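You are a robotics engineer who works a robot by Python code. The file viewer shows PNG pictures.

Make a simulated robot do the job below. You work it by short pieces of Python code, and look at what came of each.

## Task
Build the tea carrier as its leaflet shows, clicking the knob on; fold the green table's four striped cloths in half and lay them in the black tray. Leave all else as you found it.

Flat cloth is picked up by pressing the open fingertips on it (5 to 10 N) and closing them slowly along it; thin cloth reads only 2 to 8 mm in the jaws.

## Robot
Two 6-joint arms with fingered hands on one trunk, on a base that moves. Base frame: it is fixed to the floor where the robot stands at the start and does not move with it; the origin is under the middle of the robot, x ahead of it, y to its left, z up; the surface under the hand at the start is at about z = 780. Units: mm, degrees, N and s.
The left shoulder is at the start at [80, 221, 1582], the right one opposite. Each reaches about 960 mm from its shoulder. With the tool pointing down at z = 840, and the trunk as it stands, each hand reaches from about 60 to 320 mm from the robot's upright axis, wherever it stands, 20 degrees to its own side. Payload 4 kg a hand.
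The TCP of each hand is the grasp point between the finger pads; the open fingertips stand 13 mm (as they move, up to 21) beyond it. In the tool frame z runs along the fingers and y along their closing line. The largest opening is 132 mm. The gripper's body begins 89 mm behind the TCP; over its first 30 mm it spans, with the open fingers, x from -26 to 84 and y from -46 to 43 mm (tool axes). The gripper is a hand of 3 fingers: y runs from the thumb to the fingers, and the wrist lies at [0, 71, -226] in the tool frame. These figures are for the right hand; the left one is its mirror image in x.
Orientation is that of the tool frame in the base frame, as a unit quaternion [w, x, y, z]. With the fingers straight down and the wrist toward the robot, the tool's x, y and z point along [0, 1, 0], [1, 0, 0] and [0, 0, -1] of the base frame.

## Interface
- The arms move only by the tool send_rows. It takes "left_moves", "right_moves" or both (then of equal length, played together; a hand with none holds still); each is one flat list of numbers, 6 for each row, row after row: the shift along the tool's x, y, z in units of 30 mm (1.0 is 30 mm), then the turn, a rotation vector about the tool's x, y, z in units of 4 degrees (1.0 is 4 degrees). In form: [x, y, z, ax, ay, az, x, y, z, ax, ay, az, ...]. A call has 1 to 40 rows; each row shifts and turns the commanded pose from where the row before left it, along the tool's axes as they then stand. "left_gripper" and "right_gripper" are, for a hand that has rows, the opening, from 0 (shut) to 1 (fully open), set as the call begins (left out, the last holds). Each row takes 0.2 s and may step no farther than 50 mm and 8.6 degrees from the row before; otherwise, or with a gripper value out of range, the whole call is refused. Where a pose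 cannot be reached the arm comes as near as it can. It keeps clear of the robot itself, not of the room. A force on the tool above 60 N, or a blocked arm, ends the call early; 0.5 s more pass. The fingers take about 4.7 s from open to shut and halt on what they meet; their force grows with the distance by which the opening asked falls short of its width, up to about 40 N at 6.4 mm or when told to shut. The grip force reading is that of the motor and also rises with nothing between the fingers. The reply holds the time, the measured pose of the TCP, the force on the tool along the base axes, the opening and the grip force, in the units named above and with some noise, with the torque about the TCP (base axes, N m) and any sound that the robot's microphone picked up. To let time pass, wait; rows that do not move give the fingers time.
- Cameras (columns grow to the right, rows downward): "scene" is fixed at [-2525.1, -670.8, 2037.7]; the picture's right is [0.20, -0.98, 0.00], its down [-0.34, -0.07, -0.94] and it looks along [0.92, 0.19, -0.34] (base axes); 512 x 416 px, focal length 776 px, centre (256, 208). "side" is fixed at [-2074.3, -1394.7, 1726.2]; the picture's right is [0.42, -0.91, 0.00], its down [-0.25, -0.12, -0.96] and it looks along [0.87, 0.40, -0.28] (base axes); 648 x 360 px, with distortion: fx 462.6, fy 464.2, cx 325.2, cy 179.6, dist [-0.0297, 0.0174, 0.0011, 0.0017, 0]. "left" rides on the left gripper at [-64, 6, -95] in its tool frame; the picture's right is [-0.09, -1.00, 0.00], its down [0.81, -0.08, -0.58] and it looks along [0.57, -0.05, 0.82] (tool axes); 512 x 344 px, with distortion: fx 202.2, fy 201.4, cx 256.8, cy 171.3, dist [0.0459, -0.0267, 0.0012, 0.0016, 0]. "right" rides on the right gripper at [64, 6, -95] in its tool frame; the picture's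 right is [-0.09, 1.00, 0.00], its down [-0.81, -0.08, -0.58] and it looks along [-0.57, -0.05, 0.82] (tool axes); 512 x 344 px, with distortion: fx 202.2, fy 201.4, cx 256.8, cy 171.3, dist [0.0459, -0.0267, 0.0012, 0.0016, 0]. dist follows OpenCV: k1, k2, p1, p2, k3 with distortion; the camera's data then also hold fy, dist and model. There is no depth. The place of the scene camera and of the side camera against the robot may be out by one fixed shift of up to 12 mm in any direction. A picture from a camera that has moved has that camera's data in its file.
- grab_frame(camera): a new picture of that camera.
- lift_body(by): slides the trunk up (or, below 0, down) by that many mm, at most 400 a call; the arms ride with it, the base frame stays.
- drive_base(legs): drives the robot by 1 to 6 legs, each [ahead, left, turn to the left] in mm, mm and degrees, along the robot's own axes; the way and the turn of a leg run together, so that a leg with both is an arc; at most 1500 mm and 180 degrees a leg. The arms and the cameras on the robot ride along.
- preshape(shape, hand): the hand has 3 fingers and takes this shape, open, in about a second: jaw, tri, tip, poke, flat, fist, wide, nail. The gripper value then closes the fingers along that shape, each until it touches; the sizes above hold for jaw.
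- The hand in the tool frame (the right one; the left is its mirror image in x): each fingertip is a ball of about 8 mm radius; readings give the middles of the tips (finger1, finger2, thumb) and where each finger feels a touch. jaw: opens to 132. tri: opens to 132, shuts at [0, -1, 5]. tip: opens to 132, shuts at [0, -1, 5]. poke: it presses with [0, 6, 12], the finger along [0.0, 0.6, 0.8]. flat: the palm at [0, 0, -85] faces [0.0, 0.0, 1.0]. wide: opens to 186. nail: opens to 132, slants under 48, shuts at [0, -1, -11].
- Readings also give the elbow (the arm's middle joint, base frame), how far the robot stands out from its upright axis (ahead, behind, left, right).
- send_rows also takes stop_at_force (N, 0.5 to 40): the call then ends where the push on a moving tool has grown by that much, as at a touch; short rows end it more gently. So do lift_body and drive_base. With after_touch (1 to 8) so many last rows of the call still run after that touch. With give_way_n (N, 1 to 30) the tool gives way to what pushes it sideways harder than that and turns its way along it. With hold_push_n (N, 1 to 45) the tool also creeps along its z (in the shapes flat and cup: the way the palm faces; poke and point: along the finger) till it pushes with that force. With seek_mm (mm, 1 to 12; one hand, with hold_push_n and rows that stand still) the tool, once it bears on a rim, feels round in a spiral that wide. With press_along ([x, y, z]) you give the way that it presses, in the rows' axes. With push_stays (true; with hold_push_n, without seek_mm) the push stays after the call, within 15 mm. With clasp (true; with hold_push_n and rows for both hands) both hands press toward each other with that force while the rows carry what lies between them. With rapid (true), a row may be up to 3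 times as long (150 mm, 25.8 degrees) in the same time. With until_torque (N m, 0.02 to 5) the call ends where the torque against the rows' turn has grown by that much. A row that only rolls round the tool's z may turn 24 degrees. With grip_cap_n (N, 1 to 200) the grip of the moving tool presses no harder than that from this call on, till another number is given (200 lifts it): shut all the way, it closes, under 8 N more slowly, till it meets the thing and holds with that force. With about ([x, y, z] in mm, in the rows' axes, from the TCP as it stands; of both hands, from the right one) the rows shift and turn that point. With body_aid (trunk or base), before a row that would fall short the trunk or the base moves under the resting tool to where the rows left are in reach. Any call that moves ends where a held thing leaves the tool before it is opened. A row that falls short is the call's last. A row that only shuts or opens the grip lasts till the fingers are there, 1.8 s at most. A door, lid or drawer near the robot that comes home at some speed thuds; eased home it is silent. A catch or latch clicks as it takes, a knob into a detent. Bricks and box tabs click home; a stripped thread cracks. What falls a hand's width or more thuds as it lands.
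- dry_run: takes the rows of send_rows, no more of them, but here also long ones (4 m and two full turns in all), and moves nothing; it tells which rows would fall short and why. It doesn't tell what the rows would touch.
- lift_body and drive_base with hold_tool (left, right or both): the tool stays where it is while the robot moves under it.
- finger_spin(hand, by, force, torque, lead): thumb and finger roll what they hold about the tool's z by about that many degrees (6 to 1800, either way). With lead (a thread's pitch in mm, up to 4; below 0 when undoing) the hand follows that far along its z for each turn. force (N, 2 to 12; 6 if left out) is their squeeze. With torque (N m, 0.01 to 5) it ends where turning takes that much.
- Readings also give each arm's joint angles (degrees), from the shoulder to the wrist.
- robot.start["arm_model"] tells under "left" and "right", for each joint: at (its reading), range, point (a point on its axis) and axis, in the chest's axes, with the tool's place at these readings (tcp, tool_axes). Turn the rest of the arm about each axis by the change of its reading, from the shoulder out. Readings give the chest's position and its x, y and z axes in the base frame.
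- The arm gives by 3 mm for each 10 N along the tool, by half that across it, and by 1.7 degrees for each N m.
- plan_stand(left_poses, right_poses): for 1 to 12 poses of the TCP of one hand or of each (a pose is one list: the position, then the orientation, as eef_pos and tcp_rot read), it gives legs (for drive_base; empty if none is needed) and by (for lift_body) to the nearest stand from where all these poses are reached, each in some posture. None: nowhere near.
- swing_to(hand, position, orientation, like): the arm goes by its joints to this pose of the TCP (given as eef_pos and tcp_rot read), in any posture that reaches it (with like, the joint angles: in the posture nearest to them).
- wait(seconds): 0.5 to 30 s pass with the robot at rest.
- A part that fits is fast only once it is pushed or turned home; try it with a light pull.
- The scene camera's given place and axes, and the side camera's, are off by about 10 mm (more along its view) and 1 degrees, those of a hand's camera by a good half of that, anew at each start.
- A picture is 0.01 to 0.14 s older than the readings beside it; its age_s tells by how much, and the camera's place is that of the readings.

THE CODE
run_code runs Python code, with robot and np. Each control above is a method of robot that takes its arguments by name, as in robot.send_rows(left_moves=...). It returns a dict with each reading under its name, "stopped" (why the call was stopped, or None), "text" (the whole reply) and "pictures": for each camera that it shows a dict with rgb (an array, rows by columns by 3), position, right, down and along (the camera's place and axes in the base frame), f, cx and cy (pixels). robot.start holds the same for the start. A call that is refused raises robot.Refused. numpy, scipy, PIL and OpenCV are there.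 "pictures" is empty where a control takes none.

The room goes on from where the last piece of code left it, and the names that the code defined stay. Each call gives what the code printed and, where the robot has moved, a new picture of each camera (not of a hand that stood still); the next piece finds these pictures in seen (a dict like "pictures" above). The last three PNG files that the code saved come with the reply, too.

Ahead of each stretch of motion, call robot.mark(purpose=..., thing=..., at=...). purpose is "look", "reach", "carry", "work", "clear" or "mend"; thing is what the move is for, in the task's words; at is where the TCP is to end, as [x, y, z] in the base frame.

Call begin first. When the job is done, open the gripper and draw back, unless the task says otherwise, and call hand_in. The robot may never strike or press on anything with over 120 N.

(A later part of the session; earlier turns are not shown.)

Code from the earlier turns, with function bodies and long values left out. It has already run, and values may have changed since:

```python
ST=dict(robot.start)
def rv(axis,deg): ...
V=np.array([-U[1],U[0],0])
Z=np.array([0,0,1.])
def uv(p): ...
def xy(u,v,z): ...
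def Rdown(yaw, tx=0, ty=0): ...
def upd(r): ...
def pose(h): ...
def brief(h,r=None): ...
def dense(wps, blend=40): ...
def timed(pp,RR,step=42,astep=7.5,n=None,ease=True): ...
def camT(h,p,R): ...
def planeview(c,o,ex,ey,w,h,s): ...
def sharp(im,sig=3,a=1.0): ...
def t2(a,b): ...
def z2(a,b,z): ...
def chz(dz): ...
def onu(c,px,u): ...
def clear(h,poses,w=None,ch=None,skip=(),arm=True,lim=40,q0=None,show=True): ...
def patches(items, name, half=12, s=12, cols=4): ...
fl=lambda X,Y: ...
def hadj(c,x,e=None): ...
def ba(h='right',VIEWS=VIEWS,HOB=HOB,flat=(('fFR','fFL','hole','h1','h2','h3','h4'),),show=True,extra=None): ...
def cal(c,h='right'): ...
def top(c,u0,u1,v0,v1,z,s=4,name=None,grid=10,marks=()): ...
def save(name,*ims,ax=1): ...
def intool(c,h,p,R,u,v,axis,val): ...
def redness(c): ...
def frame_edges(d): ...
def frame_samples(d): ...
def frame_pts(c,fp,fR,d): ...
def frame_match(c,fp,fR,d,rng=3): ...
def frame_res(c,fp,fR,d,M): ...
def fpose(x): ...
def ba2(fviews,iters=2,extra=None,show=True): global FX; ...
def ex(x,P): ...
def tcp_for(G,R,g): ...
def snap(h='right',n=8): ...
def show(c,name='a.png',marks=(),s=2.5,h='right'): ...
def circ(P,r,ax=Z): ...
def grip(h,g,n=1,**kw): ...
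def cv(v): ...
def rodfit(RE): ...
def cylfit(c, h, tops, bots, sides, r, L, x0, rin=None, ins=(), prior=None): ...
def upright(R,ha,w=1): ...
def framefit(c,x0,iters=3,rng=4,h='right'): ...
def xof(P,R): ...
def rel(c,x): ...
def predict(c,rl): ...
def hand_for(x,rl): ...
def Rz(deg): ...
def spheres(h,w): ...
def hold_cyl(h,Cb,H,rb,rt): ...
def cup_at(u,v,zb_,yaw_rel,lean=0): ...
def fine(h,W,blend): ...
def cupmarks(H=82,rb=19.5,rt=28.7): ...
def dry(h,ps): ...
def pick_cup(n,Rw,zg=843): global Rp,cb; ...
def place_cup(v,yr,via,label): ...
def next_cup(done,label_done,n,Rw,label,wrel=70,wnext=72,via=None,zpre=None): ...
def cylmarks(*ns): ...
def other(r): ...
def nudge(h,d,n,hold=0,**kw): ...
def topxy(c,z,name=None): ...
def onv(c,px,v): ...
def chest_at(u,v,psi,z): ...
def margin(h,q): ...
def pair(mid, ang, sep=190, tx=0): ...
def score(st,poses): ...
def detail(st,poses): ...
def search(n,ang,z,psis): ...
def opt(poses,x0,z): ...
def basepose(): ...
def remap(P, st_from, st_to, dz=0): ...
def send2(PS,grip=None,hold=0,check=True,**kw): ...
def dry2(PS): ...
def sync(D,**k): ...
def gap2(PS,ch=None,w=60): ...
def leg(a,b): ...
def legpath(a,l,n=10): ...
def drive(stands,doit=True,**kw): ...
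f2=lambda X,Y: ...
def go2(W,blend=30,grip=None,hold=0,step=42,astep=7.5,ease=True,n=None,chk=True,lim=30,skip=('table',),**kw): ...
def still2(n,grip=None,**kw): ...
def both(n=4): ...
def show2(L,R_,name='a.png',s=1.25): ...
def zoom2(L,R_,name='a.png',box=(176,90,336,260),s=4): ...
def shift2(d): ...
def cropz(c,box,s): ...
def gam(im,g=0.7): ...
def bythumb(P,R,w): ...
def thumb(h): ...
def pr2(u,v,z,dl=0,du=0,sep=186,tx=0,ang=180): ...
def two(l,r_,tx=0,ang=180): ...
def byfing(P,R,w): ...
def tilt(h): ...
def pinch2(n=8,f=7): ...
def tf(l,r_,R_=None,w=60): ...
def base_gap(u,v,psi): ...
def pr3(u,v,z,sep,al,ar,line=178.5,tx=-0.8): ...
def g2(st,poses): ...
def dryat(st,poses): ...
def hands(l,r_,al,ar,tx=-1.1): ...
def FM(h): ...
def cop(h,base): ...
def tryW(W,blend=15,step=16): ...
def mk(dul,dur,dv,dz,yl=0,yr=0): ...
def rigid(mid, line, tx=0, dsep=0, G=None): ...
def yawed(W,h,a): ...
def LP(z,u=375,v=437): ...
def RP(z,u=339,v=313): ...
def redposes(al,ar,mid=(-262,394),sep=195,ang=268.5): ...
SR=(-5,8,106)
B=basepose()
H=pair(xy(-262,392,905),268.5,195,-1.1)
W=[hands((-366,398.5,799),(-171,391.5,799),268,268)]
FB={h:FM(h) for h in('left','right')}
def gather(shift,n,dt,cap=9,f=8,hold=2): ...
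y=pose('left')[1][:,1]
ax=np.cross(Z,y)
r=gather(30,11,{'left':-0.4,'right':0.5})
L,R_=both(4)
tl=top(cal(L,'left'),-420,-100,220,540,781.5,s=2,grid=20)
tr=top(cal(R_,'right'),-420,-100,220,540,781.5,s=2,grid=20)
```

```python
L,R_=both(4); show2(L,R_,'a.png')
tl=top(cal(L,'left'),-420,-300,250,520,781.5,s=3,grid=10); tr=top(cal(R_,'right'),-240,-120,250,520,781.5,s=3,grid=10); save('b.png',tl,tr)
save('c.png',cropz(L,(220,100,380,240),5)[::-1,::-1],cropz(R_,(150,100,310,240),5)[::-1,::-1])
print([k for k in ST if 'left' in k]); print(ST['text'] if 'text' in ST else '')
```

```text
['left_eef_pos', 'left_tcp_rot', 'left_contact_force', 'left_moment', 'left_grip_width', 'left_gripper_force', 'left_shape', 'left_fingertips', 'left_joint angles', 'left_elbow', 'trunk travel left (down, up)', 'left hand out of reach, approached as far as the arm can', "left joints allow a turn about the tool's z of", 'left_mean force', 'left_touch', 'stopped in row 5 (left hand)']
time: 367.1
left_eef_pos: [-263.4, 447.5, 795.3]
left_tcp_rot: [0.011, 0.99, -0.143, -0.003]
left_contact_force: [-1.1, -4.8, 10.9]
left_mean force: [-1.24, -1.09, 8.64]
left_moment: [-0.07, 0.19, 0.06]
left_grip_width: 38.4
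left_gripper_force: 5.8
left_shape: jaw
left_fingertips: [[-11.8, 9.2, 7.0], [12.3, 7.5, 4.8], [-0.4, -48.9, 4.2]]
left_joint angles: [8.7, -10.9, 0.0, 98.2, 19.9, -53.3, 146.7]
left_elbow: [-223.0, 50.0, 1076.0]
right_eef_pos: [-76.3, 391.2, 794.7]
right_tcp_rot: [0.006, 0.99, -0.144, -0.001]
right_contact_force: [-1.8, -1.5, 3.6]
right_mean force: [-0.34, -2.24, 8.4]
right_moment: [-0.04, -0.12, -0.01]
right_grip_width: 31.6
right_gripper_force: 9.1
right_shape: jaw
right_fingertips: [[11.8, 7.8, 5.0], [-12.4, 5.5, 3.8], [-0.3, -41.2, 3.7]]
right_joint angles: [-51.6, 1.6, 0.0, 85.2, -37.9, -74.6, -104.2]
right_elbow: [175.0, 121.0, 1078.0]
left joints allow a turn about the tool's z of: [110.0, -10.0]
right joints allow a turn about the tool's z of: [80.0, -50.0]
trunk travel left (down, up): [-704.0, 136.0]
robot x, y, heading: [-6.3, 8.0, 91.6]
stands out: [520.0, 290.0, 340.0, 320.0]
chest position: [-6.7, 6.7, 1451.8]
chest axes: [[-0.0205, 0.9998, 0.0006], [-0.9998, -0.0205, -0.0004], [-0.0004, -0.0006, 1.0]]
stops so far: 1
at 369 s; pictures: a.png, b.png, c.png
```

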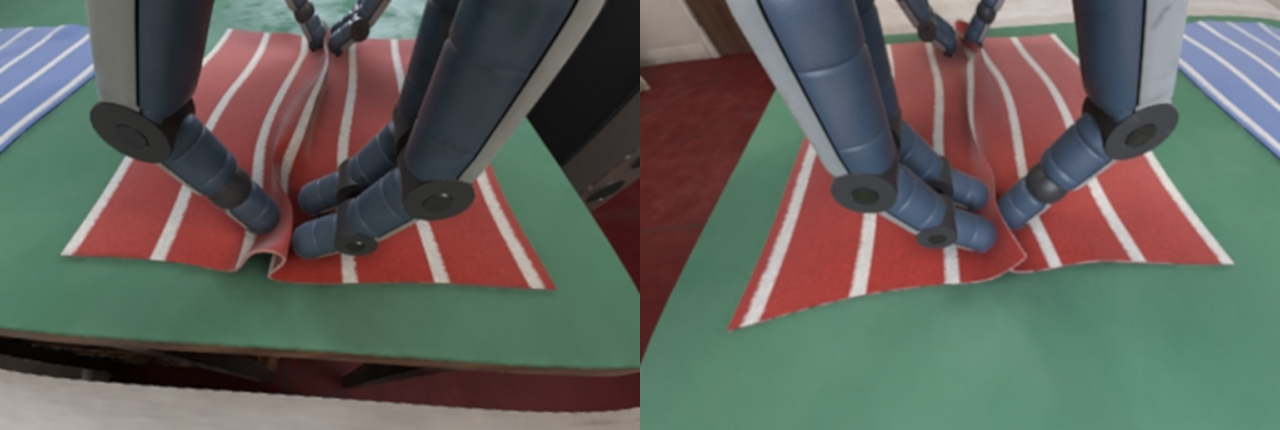

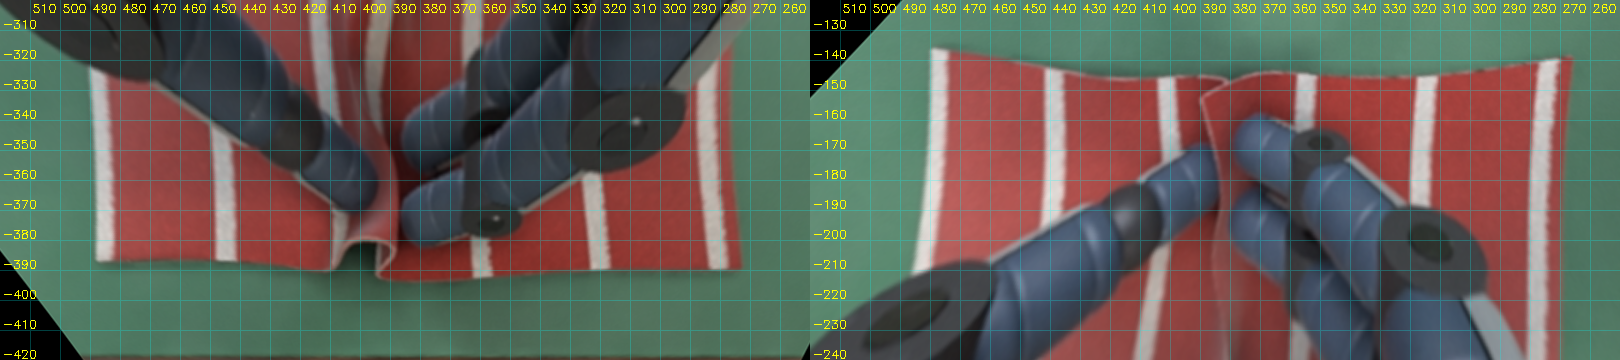

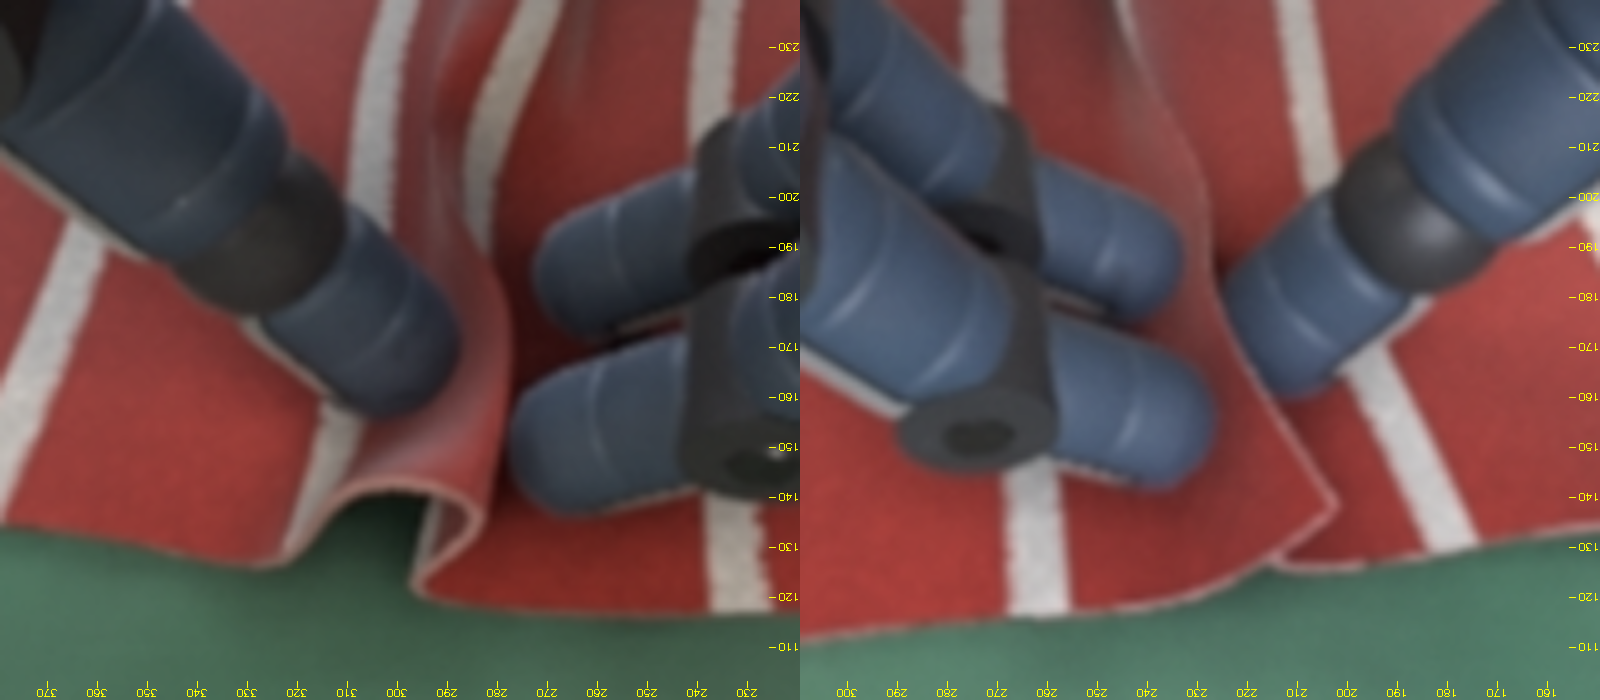

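```python
r=gather({'left':19,'right':15},6,{'left':0,'right':-0.3},hold=2)
print(r['stopped'],ST['left_fingertips'],ST['right_fingertips'])
robot.grab_frame(camera='left'); robot.grab_frame(camera='right')
def lookpinch(u0,u1,v0,v1,z=781.5):
    global L,R_
    L,R_=both(4); show2(L,R_,'a.png')
    tl=top(cal(L,'left'),u0,u0+120,v0,v1,z,s=3,grid=10); tr=top(cal(R_,'right'),u1-120,u1,v0,v1,z,s=3,grid=10); save('b.png',tl,tr)
    save('c.png',cropz(L,(220,100,380,240),4)[::-1,::-1],cropz(R_,(150,100,310,240),4)[::-1,::-1])
lookpinch(-420,-120,240,500)
```

```text
left t 370.5 uvz [-367.5  352.8  793.2] xyz [-267.5  433.6  793.2] F [2.0, 5.4, 8.2] M [0.22, -0.02, 0.01] w 15.6 gf 9.0 q [10.4, -13.4, 0.0, 100.0, 22.1, -52.5, 143.8] stop None
    ['left_touch: [-, -, [1.3, -32.7, 13.0]]', 'right_touch: [-, -, [1.1, -27.6, 12.9]]']
right t 370.5 uvz [-172.7  348.8  792.8] xyz [-79.9 380.9 792.8] F [-0.2, 5.3, 8.0] M [0.03, -0.16, -0.01] w 12.2 gf 8.6 q [-53.7, 0.7, 0.0, 85.8, -39.0, -75.3, -102.1] stop None
    ['left_touch: [-, -, [1.3, -32.7, 13.0]]', 'right_touch: [-, -, [1.1, -27.6, 12.9]]']
None [[-11.9, -6.7, 2.1], [11.6, -7.2, 2.1], [0.4, -29.6, 3.1]] [[12.3, -7.2, 2.4], [-12.7, -6.6, 1.9], [0.0, -25.8, 1.6]]
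at 371 s; pictures: scene, right, left, side, a.png, b.png, c.png
```

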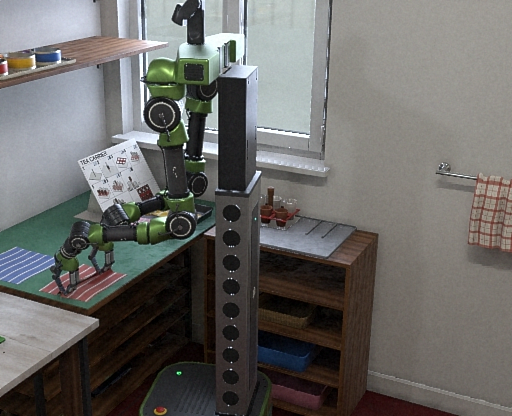

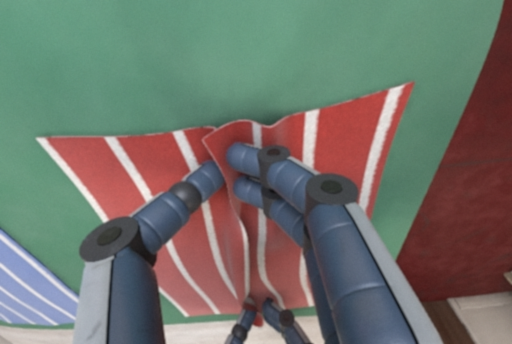

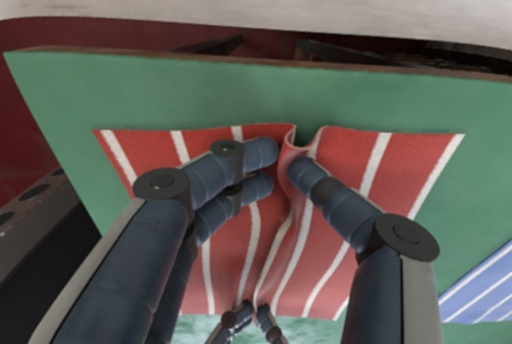

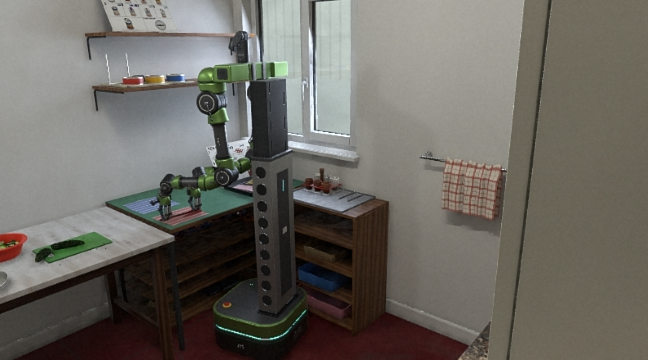

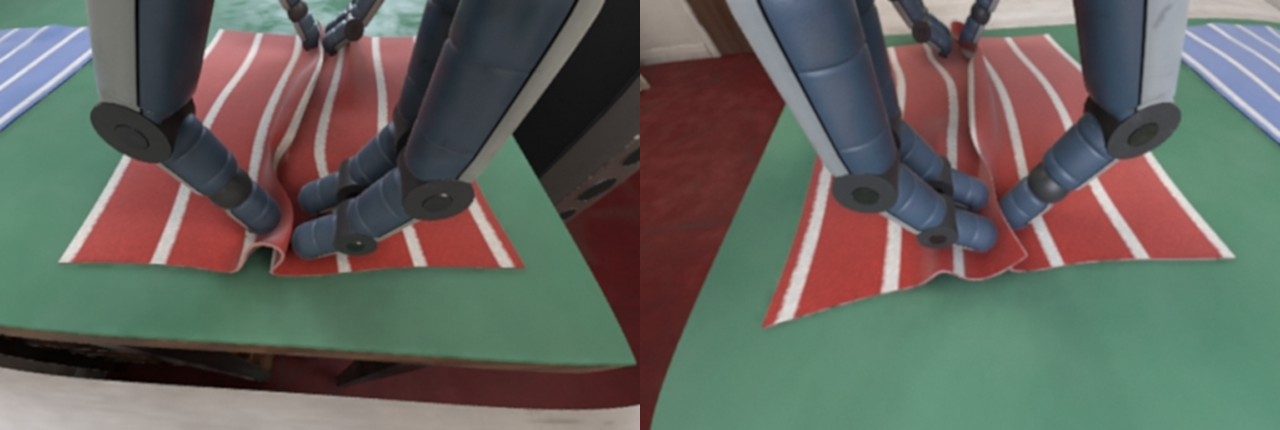

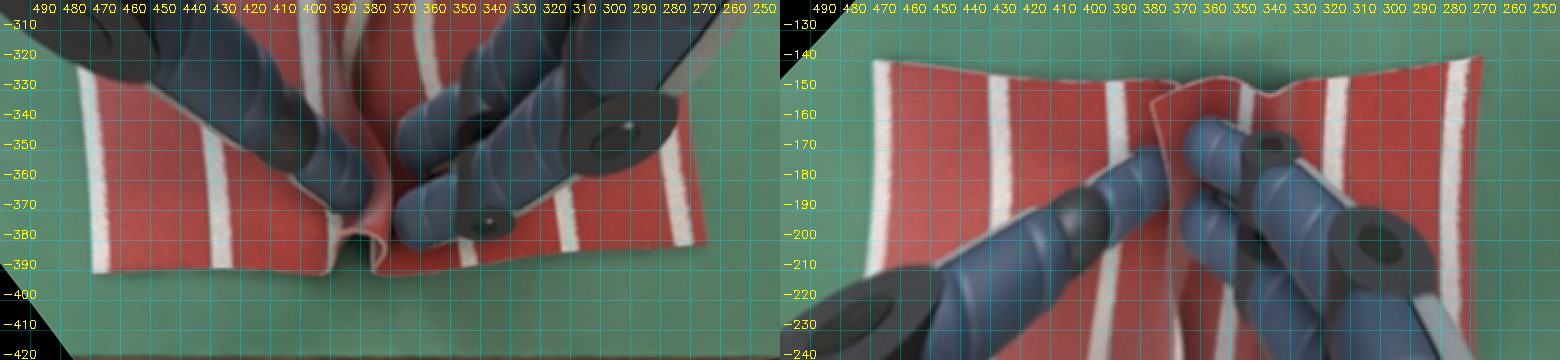

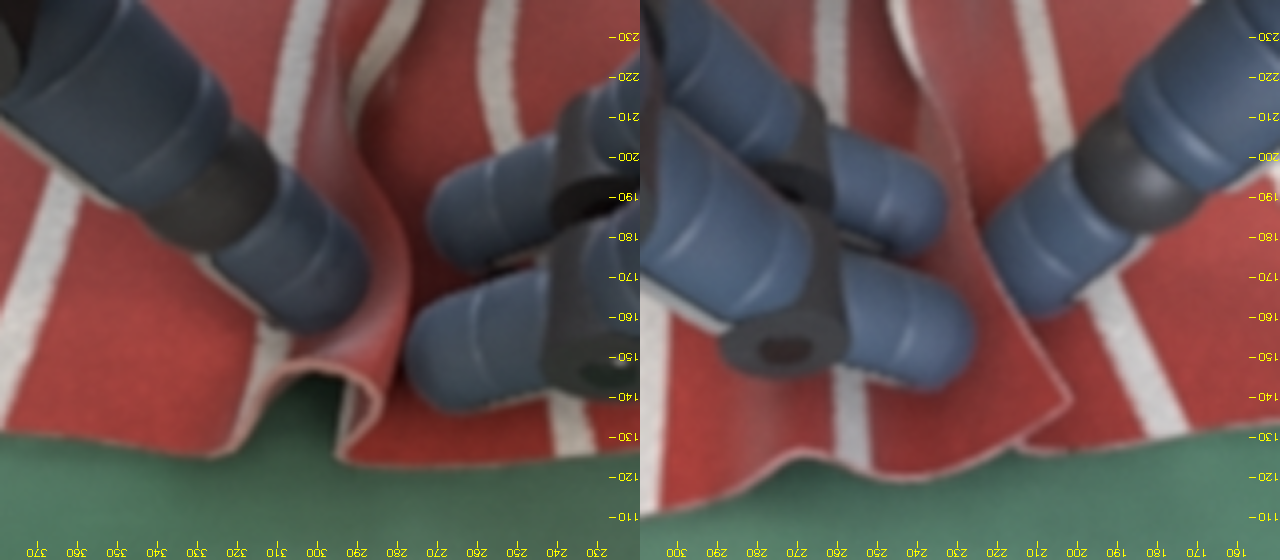

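```python
r=still2(3,grip=0,hold_push_n=4,grip_cap_n=22); print(r['stopped'],ST['left_fingertips'],ST['right_fingertips'])
robot.mark(purpose='work',thing='red striped cloth: lift by the midline to fold it',at=[float(x) for x in xy(-173,358,845)])
S=shift2(0*Z)
PS={h:[(S[h][0]+dz*Z+dv*V,S[h][1]) for dz,dv in((5,2),(13,4),(23,6),(35,7),(47,8),(55,8))] for h in S}
r=send2(PS); print(r['stopped'],ST['left_fingertips'],ST['right_fingertips'])
lookpinch(-420,-120,240,500)
```

```text
left t 371.3 uvz [-367.3  350.6  792.5] xyz [-267.8  431.4  792.5] F [2.4, 2.8, 4.3] M [0.08, 0.09, 0.01] w 12.9 gf 22.3 q [10.4, -13.5, 0.0, 100.1, 21.8, -52.8, 144.0] stop None
    ['left_touch: [-, -, [0.3, -27.1, 11.9]]', 'right_touch: [-, -, [0.5, -25.0, 12.5]]']
right t 371.3 uvz [-172.8  347.6  792.3] xyz [-80.3 379.8 792.3] F [-1.8, 3.6, 4.0] M [-0.11, -0.16, 0.03] w 11.2 gf 21.6 q [-53.7, 0.7, 0.0, 85.8, -38.7, -75.4, -102.2] stop None
    ['left_touch: [-, -, [0.3, -27.1, 11.9]]', 'right_touch: [-, -, [0.5, -25.0, 12.5]]']
['stops so far: 1']
None [[-11.8, -9.8, 1.2], [12.5, -10.2, -0.3], [0.2, -24.9, 1.4]] [[11.7, -8.2, 1.7], [-13.2, -8.5, 0.9], [-0.3, -24.1, 2.1]]
left t 373.0 uvz [-367.1  358.   845.1] xyz [-265.8  438.5  845.1] F [1.7, 0.2, 0.0] M [-0.09, -0.01, -0.04] w 12.6 gf 22.6 q [9.6, -13.0, 0.0, 108.5, 19.1, -61.5, 148.7] stop None
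right t 373.0 uvz [-172.5  355.   846. ] xyz [-78.1 386.9 846. ] F [-1.9, 0.8, -0.2] M [-0.08, -0.01, 0.02] w 9.9 gf 22.6 q [-52.5, 0.4, 0.0, 95.3, -37.1, -82.0, -109.0] stop None
None [[-11.8, -9.8, 1.2], [12.1, -9.4, -0.1], [0.2, -24.9, 1.4]] [[11.7, -8.2, 1.7], [-13.2, -8.5, 0.9], [0.8, -22.9, 1.4]]
at 373 s; pictures: scene, right, left, side, a.png, b.png, c.png
```

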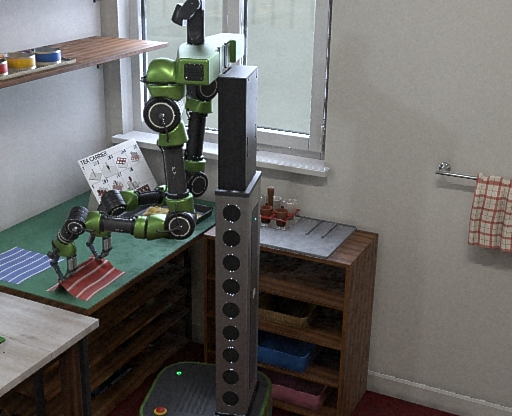

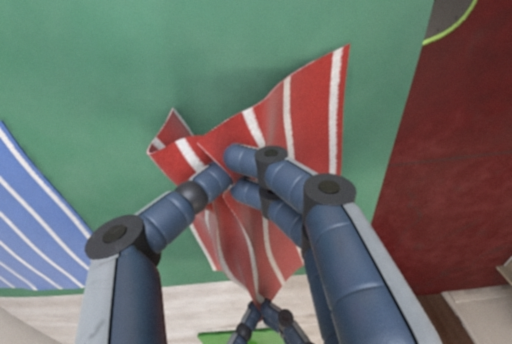

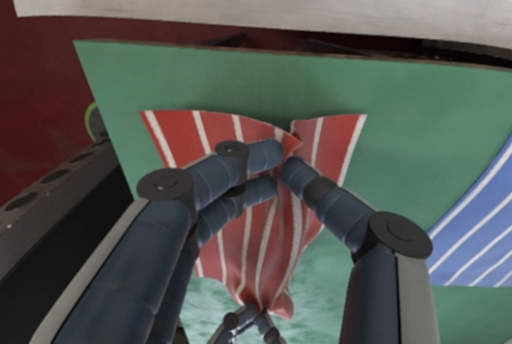

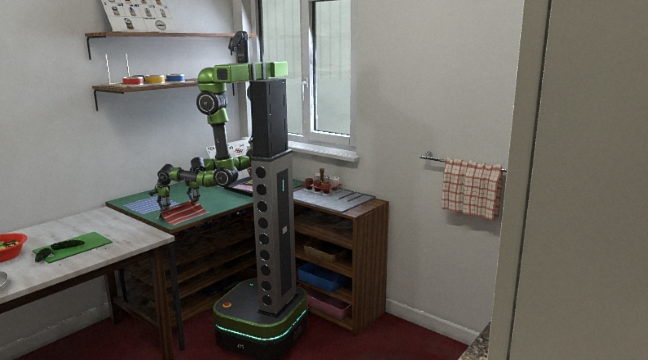

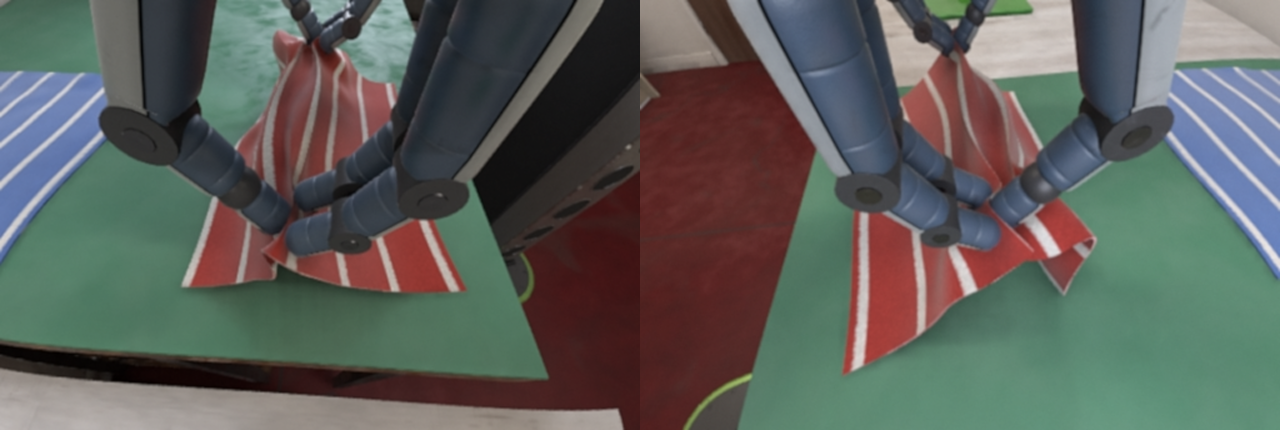

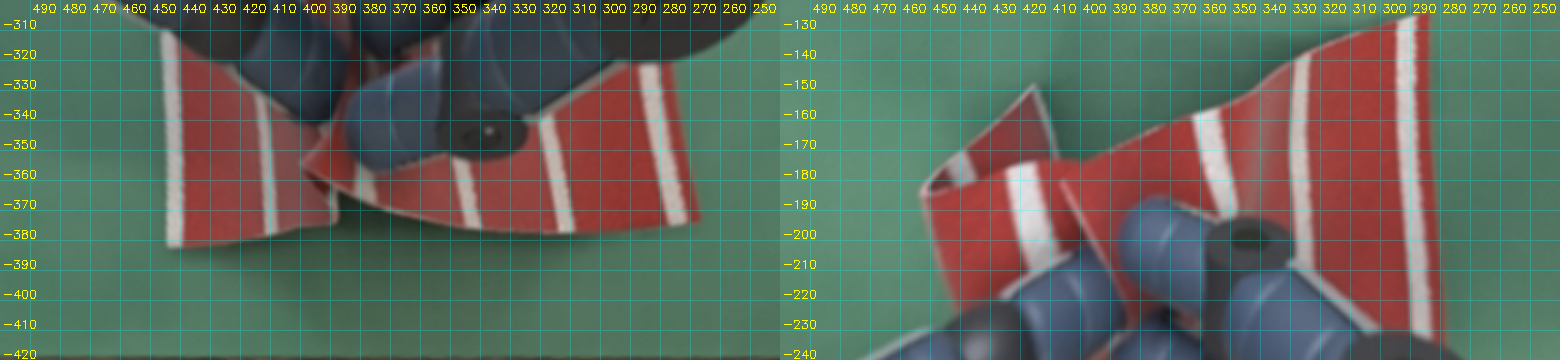

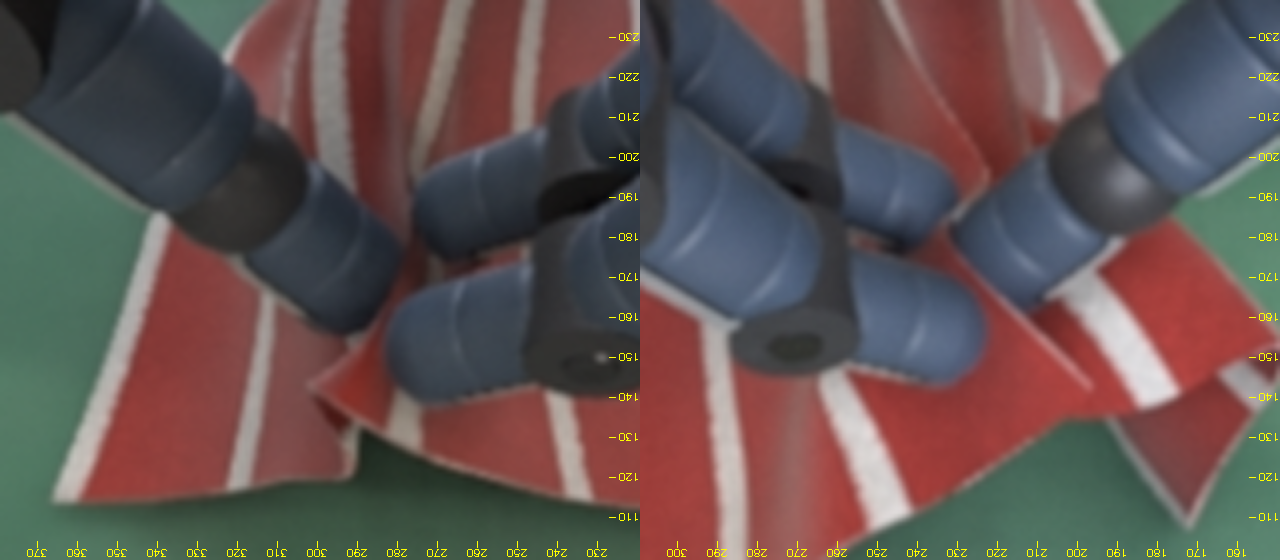

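```python
P,R=pose('left')
robot.mark(purpose='mend',thing='red striped cloth: centre the left pinch',at=[float(x) for x in xy(-365,347,826)])
PS={'left':[(P+(xy(-365,346,826)-P)*t,R) for t in(0.25,0.6,0.9,1.0)]}
r=send2(PS); 
P,R=pose('left')
PS={'left':[(P,R)]*3+[(P+(xy(-365,354,824)-P)*t,R) for t in(0.2,0.4,0.6,0.8,1.0)]}
r=send2(PS,grip=52/132); print(r['stopped'],ST['left_fingertips'])
robot.grab_frame(camera='left')
lookpinch(-420,-120,240,500)
```

```text
left t 374.3 uvz [-365.2  346.   827. ] xyz [-266.9  426.4  827. ] F [1.1, -0.9, 0.4] M [0.13, -0.01, -0.01] w 12.6 gf 21.5 q [10.3, -14.7, 0.0, 106.9, 20.1, -58.5, 146.8] stop None
left t 377.1 uvz [-365.   353.7  823.7] xyz [-264.8  433.8  823.7] F [0.5, 0.4, 0.1] M [-0.05, 0.08, 0.01] w 51.3 gf 0.0 q [9.6, -13.6, 0.0, 105.5, 19.6, -58.0, 147.5] stop None
None [[-12.3, 33.7, 4.9], [12.1, 34.7, 4.3], [0.2, -34.2, 4.3]]
at 377 s; pictures: scene, left, side, a.png, b.png, c.png
```

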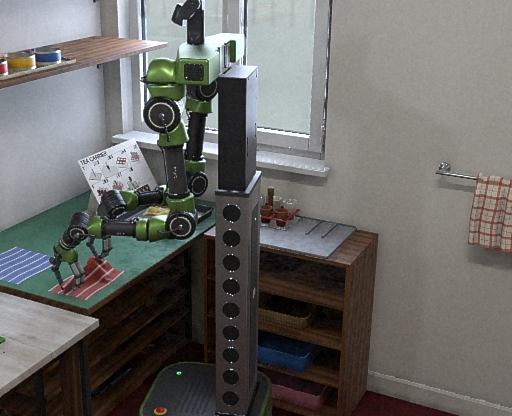

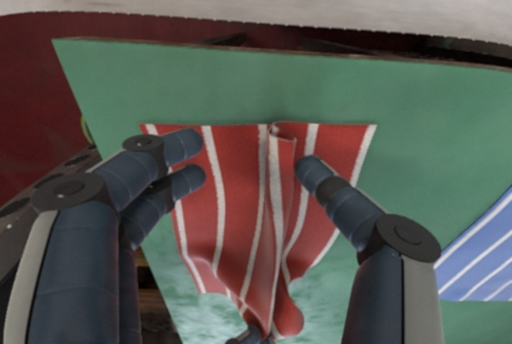

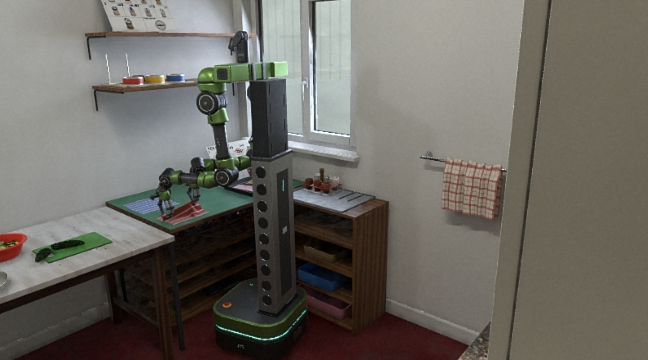

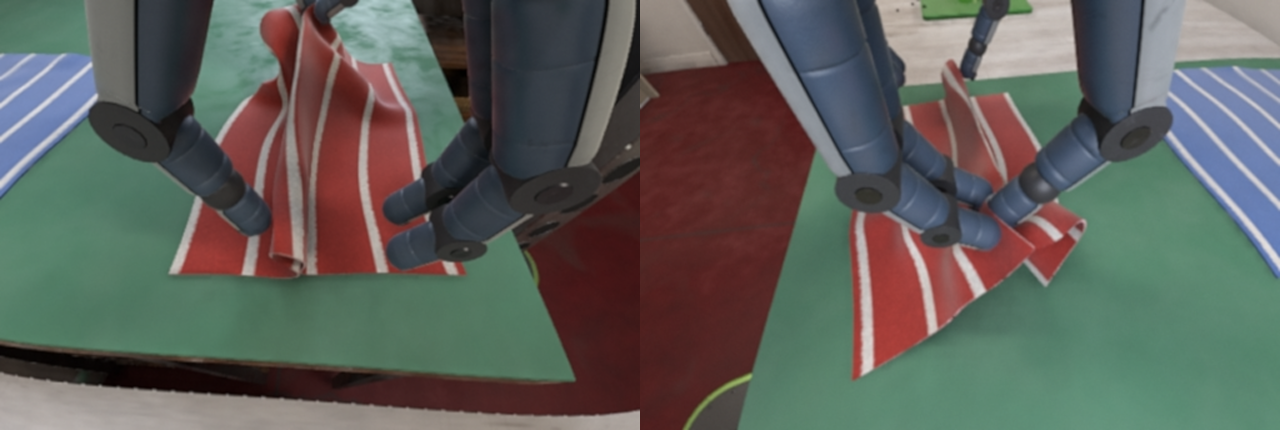

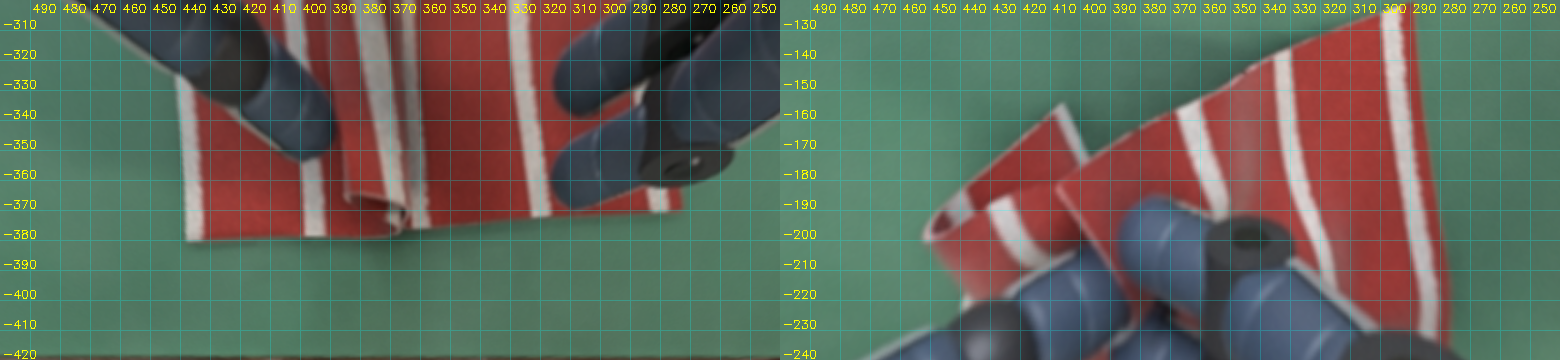

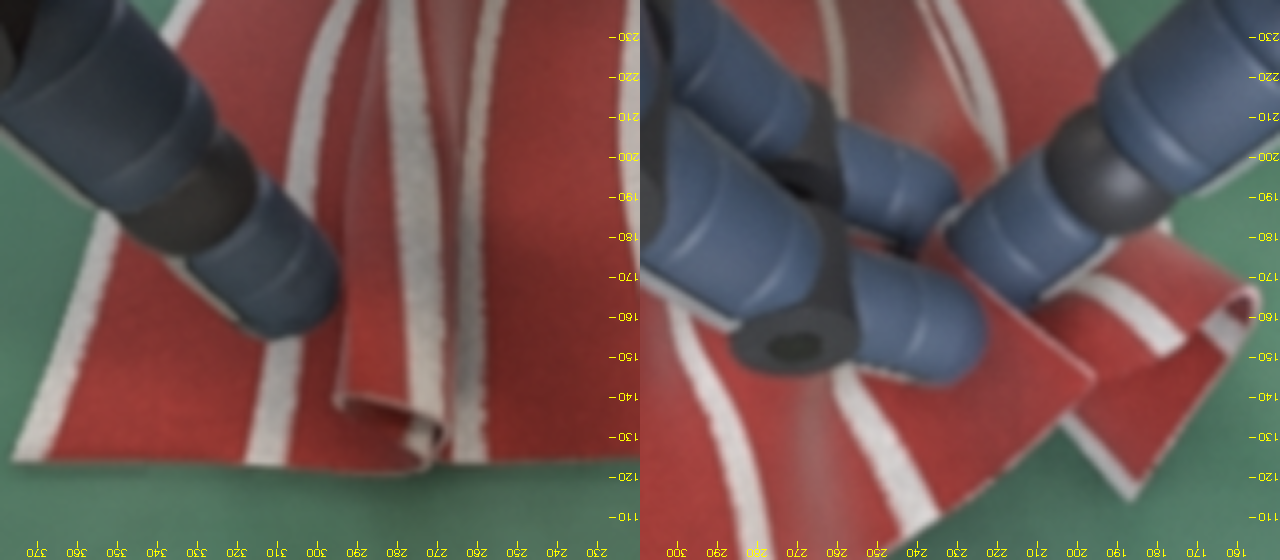

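```python
Rt=Rdown(268,-8); w=51
wp=[bythumb(xy(-358,389,803),Rt,w),bythumb(xy(-358,390,787.5),Rt,w)]
P0=pose('left')
PS={'left':timed(*dense([P0]+wp,4),step=9,astep=4,ease=True)}
r=send2(PS,hold=1); print(cop('left',FB['left']))
P,R=pose('left')
PS={'left':[(P+30*V*t,R) for t in(0.15,0.4,0.65,0.88,1.0)]}
r=send2(PS); print(cop('left',FB['left']))
P,R=pose('left')
wp=[(P+10*Z,R),(xy(-357,370,810),Rdown(268,-1.1))]
PS={'left':timed(*dense([(P,R)]+wp,4),step=9,astep=4,ease=True)}
r=send2(PS)
lookpinch(-420,-120,240,500)
```

```text
left t 379.1 uvz [-359.4  358.2  799. ] xyz [-258.3  436.8  799. ] F [-0.5, -0.4, 9.4] M [0.17, -0.09, 0.02] w 51.3 gf 0.0 q [6.1, -9.5, 0.0, 98.6, 14.3, -59.7, 152.3] stop None
(8.8, -11, 14)
left t 380.8 uvz [-359.   386.1  799.2] xyz [-250.9  463.7  799.2] F [-1.7, -6.0, 10.4] M [0.22, -0.08, 0.0] w 50.7 gf 0.1 q [4.2, -5.4, 0.0, 94.6, 13.1, -59.6, 154.5] stop None
    ['left_touch: [-, -, [0.0, -36.4, 13.6]]']
(9.8, -22, 9)
left t 382.3 uvz [-356.9  371.1  806.6] xyz [-252.6  448.6  806.6] F [0.2, 1.2, -0.1] M [-0.2, 0.06, 0.01] w 52.0 gf 0.1 q [6.7, -11.2, 0.0, 100.6, 18.2, -55.0, 149.8] stop None
at 382 s; pictures: scene, left, side, a.png, b.png, c.png
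```

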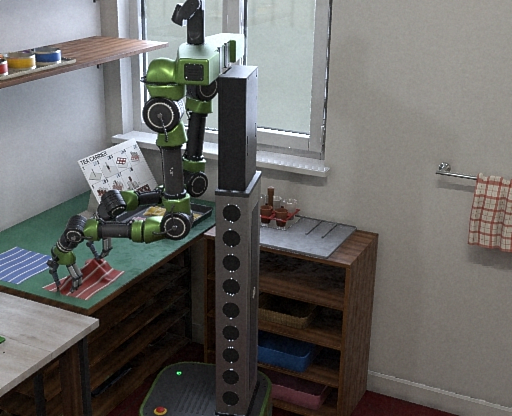

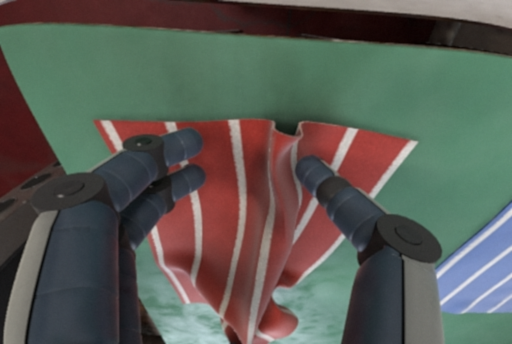

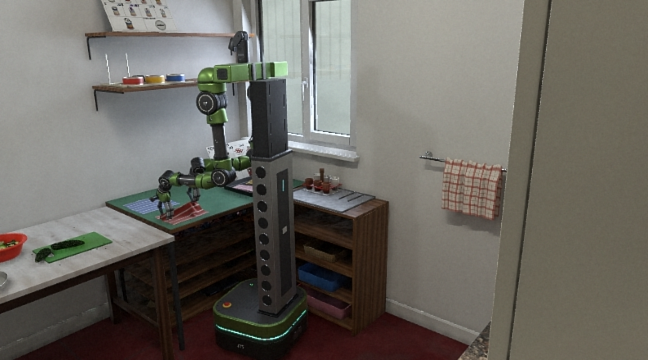

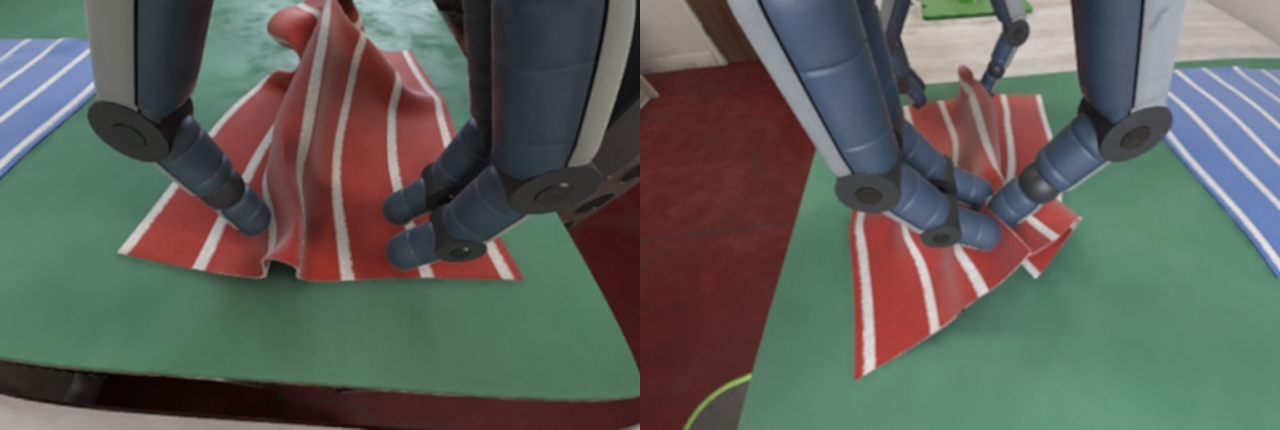

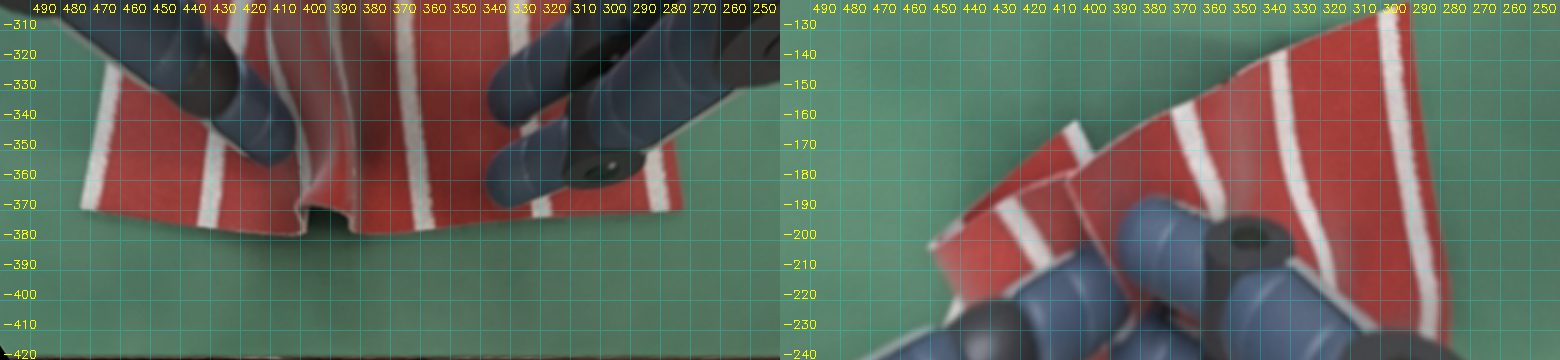

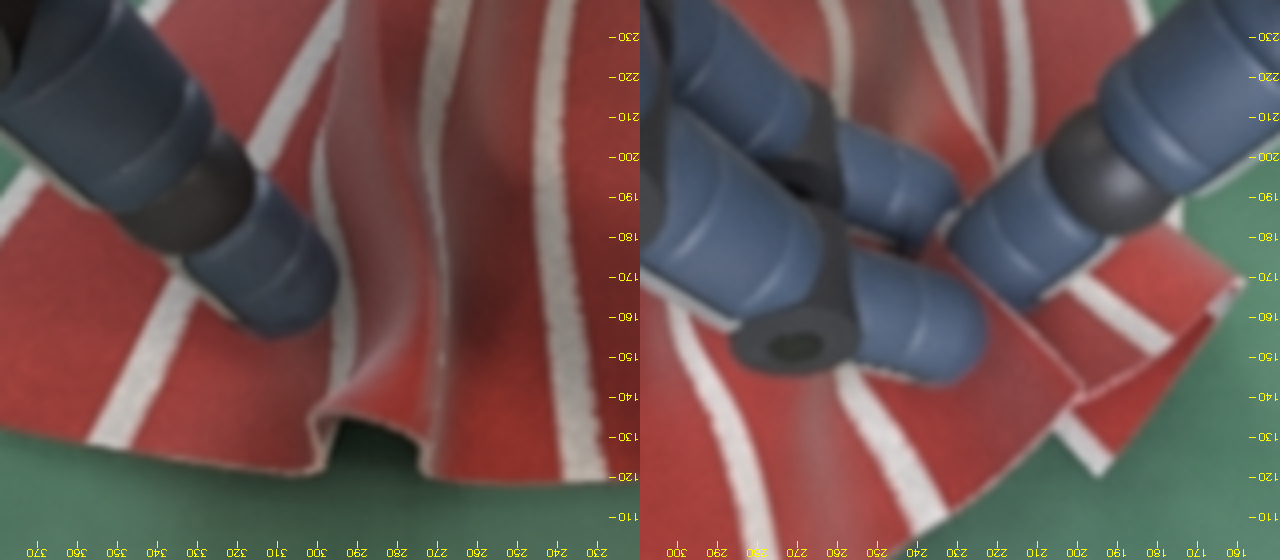

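```python
P,R=pose('left')
PS={'left':[(P+(xy(-353,372.5,798)-P)*t,Rdown(268,-1.1)) for t in(0.4,0.8,1.0)]}
r=send2(PS,hold=1); FB['left']=FM('left')
r=upd(robot.send_rows(left_moves=[0.]*6*5,hold_push_n=7)); brief('left'); print(cop('left',FB['left']),tilt('left'))
def gather1(h,s,n,cap=25,f=6,hold=2,lead=1):
    P,R=pose(h); y=R[:,1].copy(); y[2]=0; y/=np.linalg.norm(y)
    PS={h:[(P+y*s*(i+1)/n,R) for i in range(n)]}
    return send2(PS,grip=0,hold=hold,hold_push_n=f,grip_cap_n=cap)
L=snap('left',3); save('a.png',top(cal(L,'left'),-420,-300,240,500,781.5,s=3,grid=10))
```

```text
left t 383.3 uvz [-353.2  372.4  797.6] xyz [-248.7  449.   797.6] F [0.7, 0.0, 0.7] M [-0.01, 0.14, 0.04] w 51.7 gf 0.1 q [5.9, -11.6, 0.0, 99.2, 18.2, -52.3, 149.7] stop None
left t 384.5 uvz [-353.3  373.3  795. ] xyz [-248.6  449.9  795. ] F [-0.1, -0.1, 6.4] M [-0.01, 0.01, 0.02] w 52.0 gf 0.0 q [6.1, -11.5, 0.0, 98.6, 18.9, -51.5, 149.0] stop None
(5.7, -7, 24) (-0.39, -0.29)
at 385 s; pictures: scene, left, side, a.png
```

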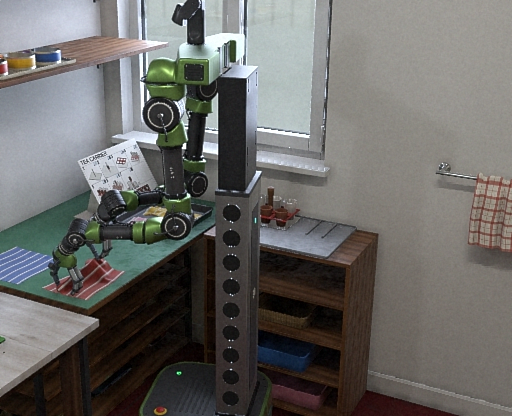

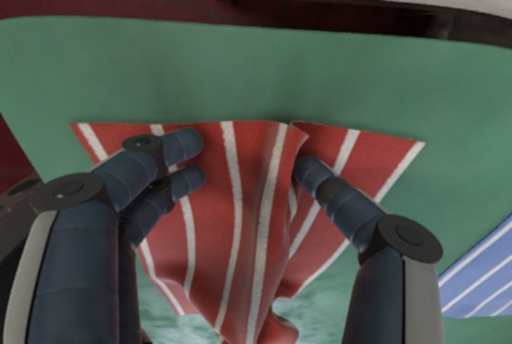

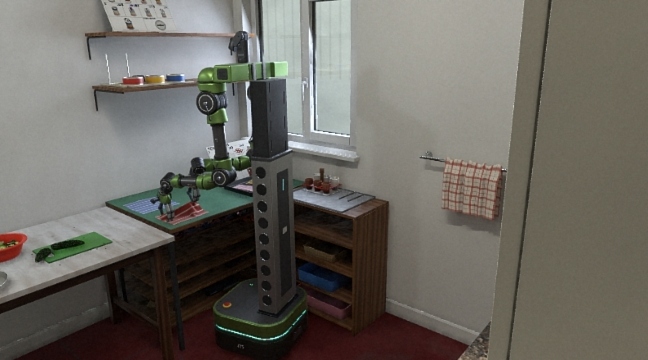

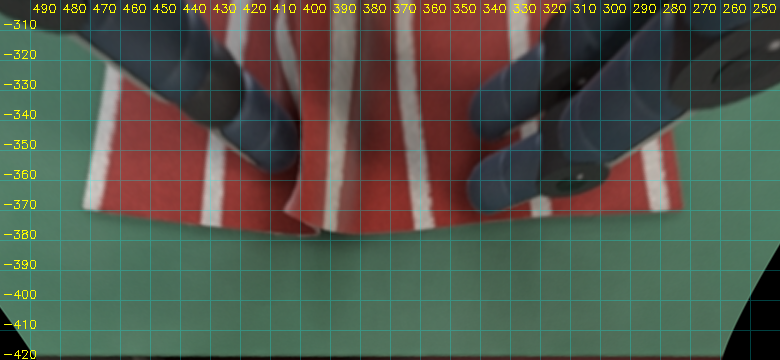

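```python
r=gather1('left',25,9,cap=26,f=6,hold=3); print(r['stopped'],ST['left_fingertips'])
robot.grab_frame(camera='left')
lookpinch(-420,-120,240,500)
```

```text
left t 387.7 uvz [-353.8  348.   792.9] xyz [-255.4  425.5  792.9] F [-0.2, 1.1, 0.6] M [-0.08, -0.06, -0.01] w 13.3 gf 25.7 q [8.1, -14.9, 0.0, 101.3, 20.3, -51.9, 146.5] stop None
None [[-12.9, -4.9, 1.6], [11.6, -5.7, 0.0], [0.1, -21.0, 1.2]]
at 388 s; pictures: scene, left, side, a.png, b.png, c.png
```

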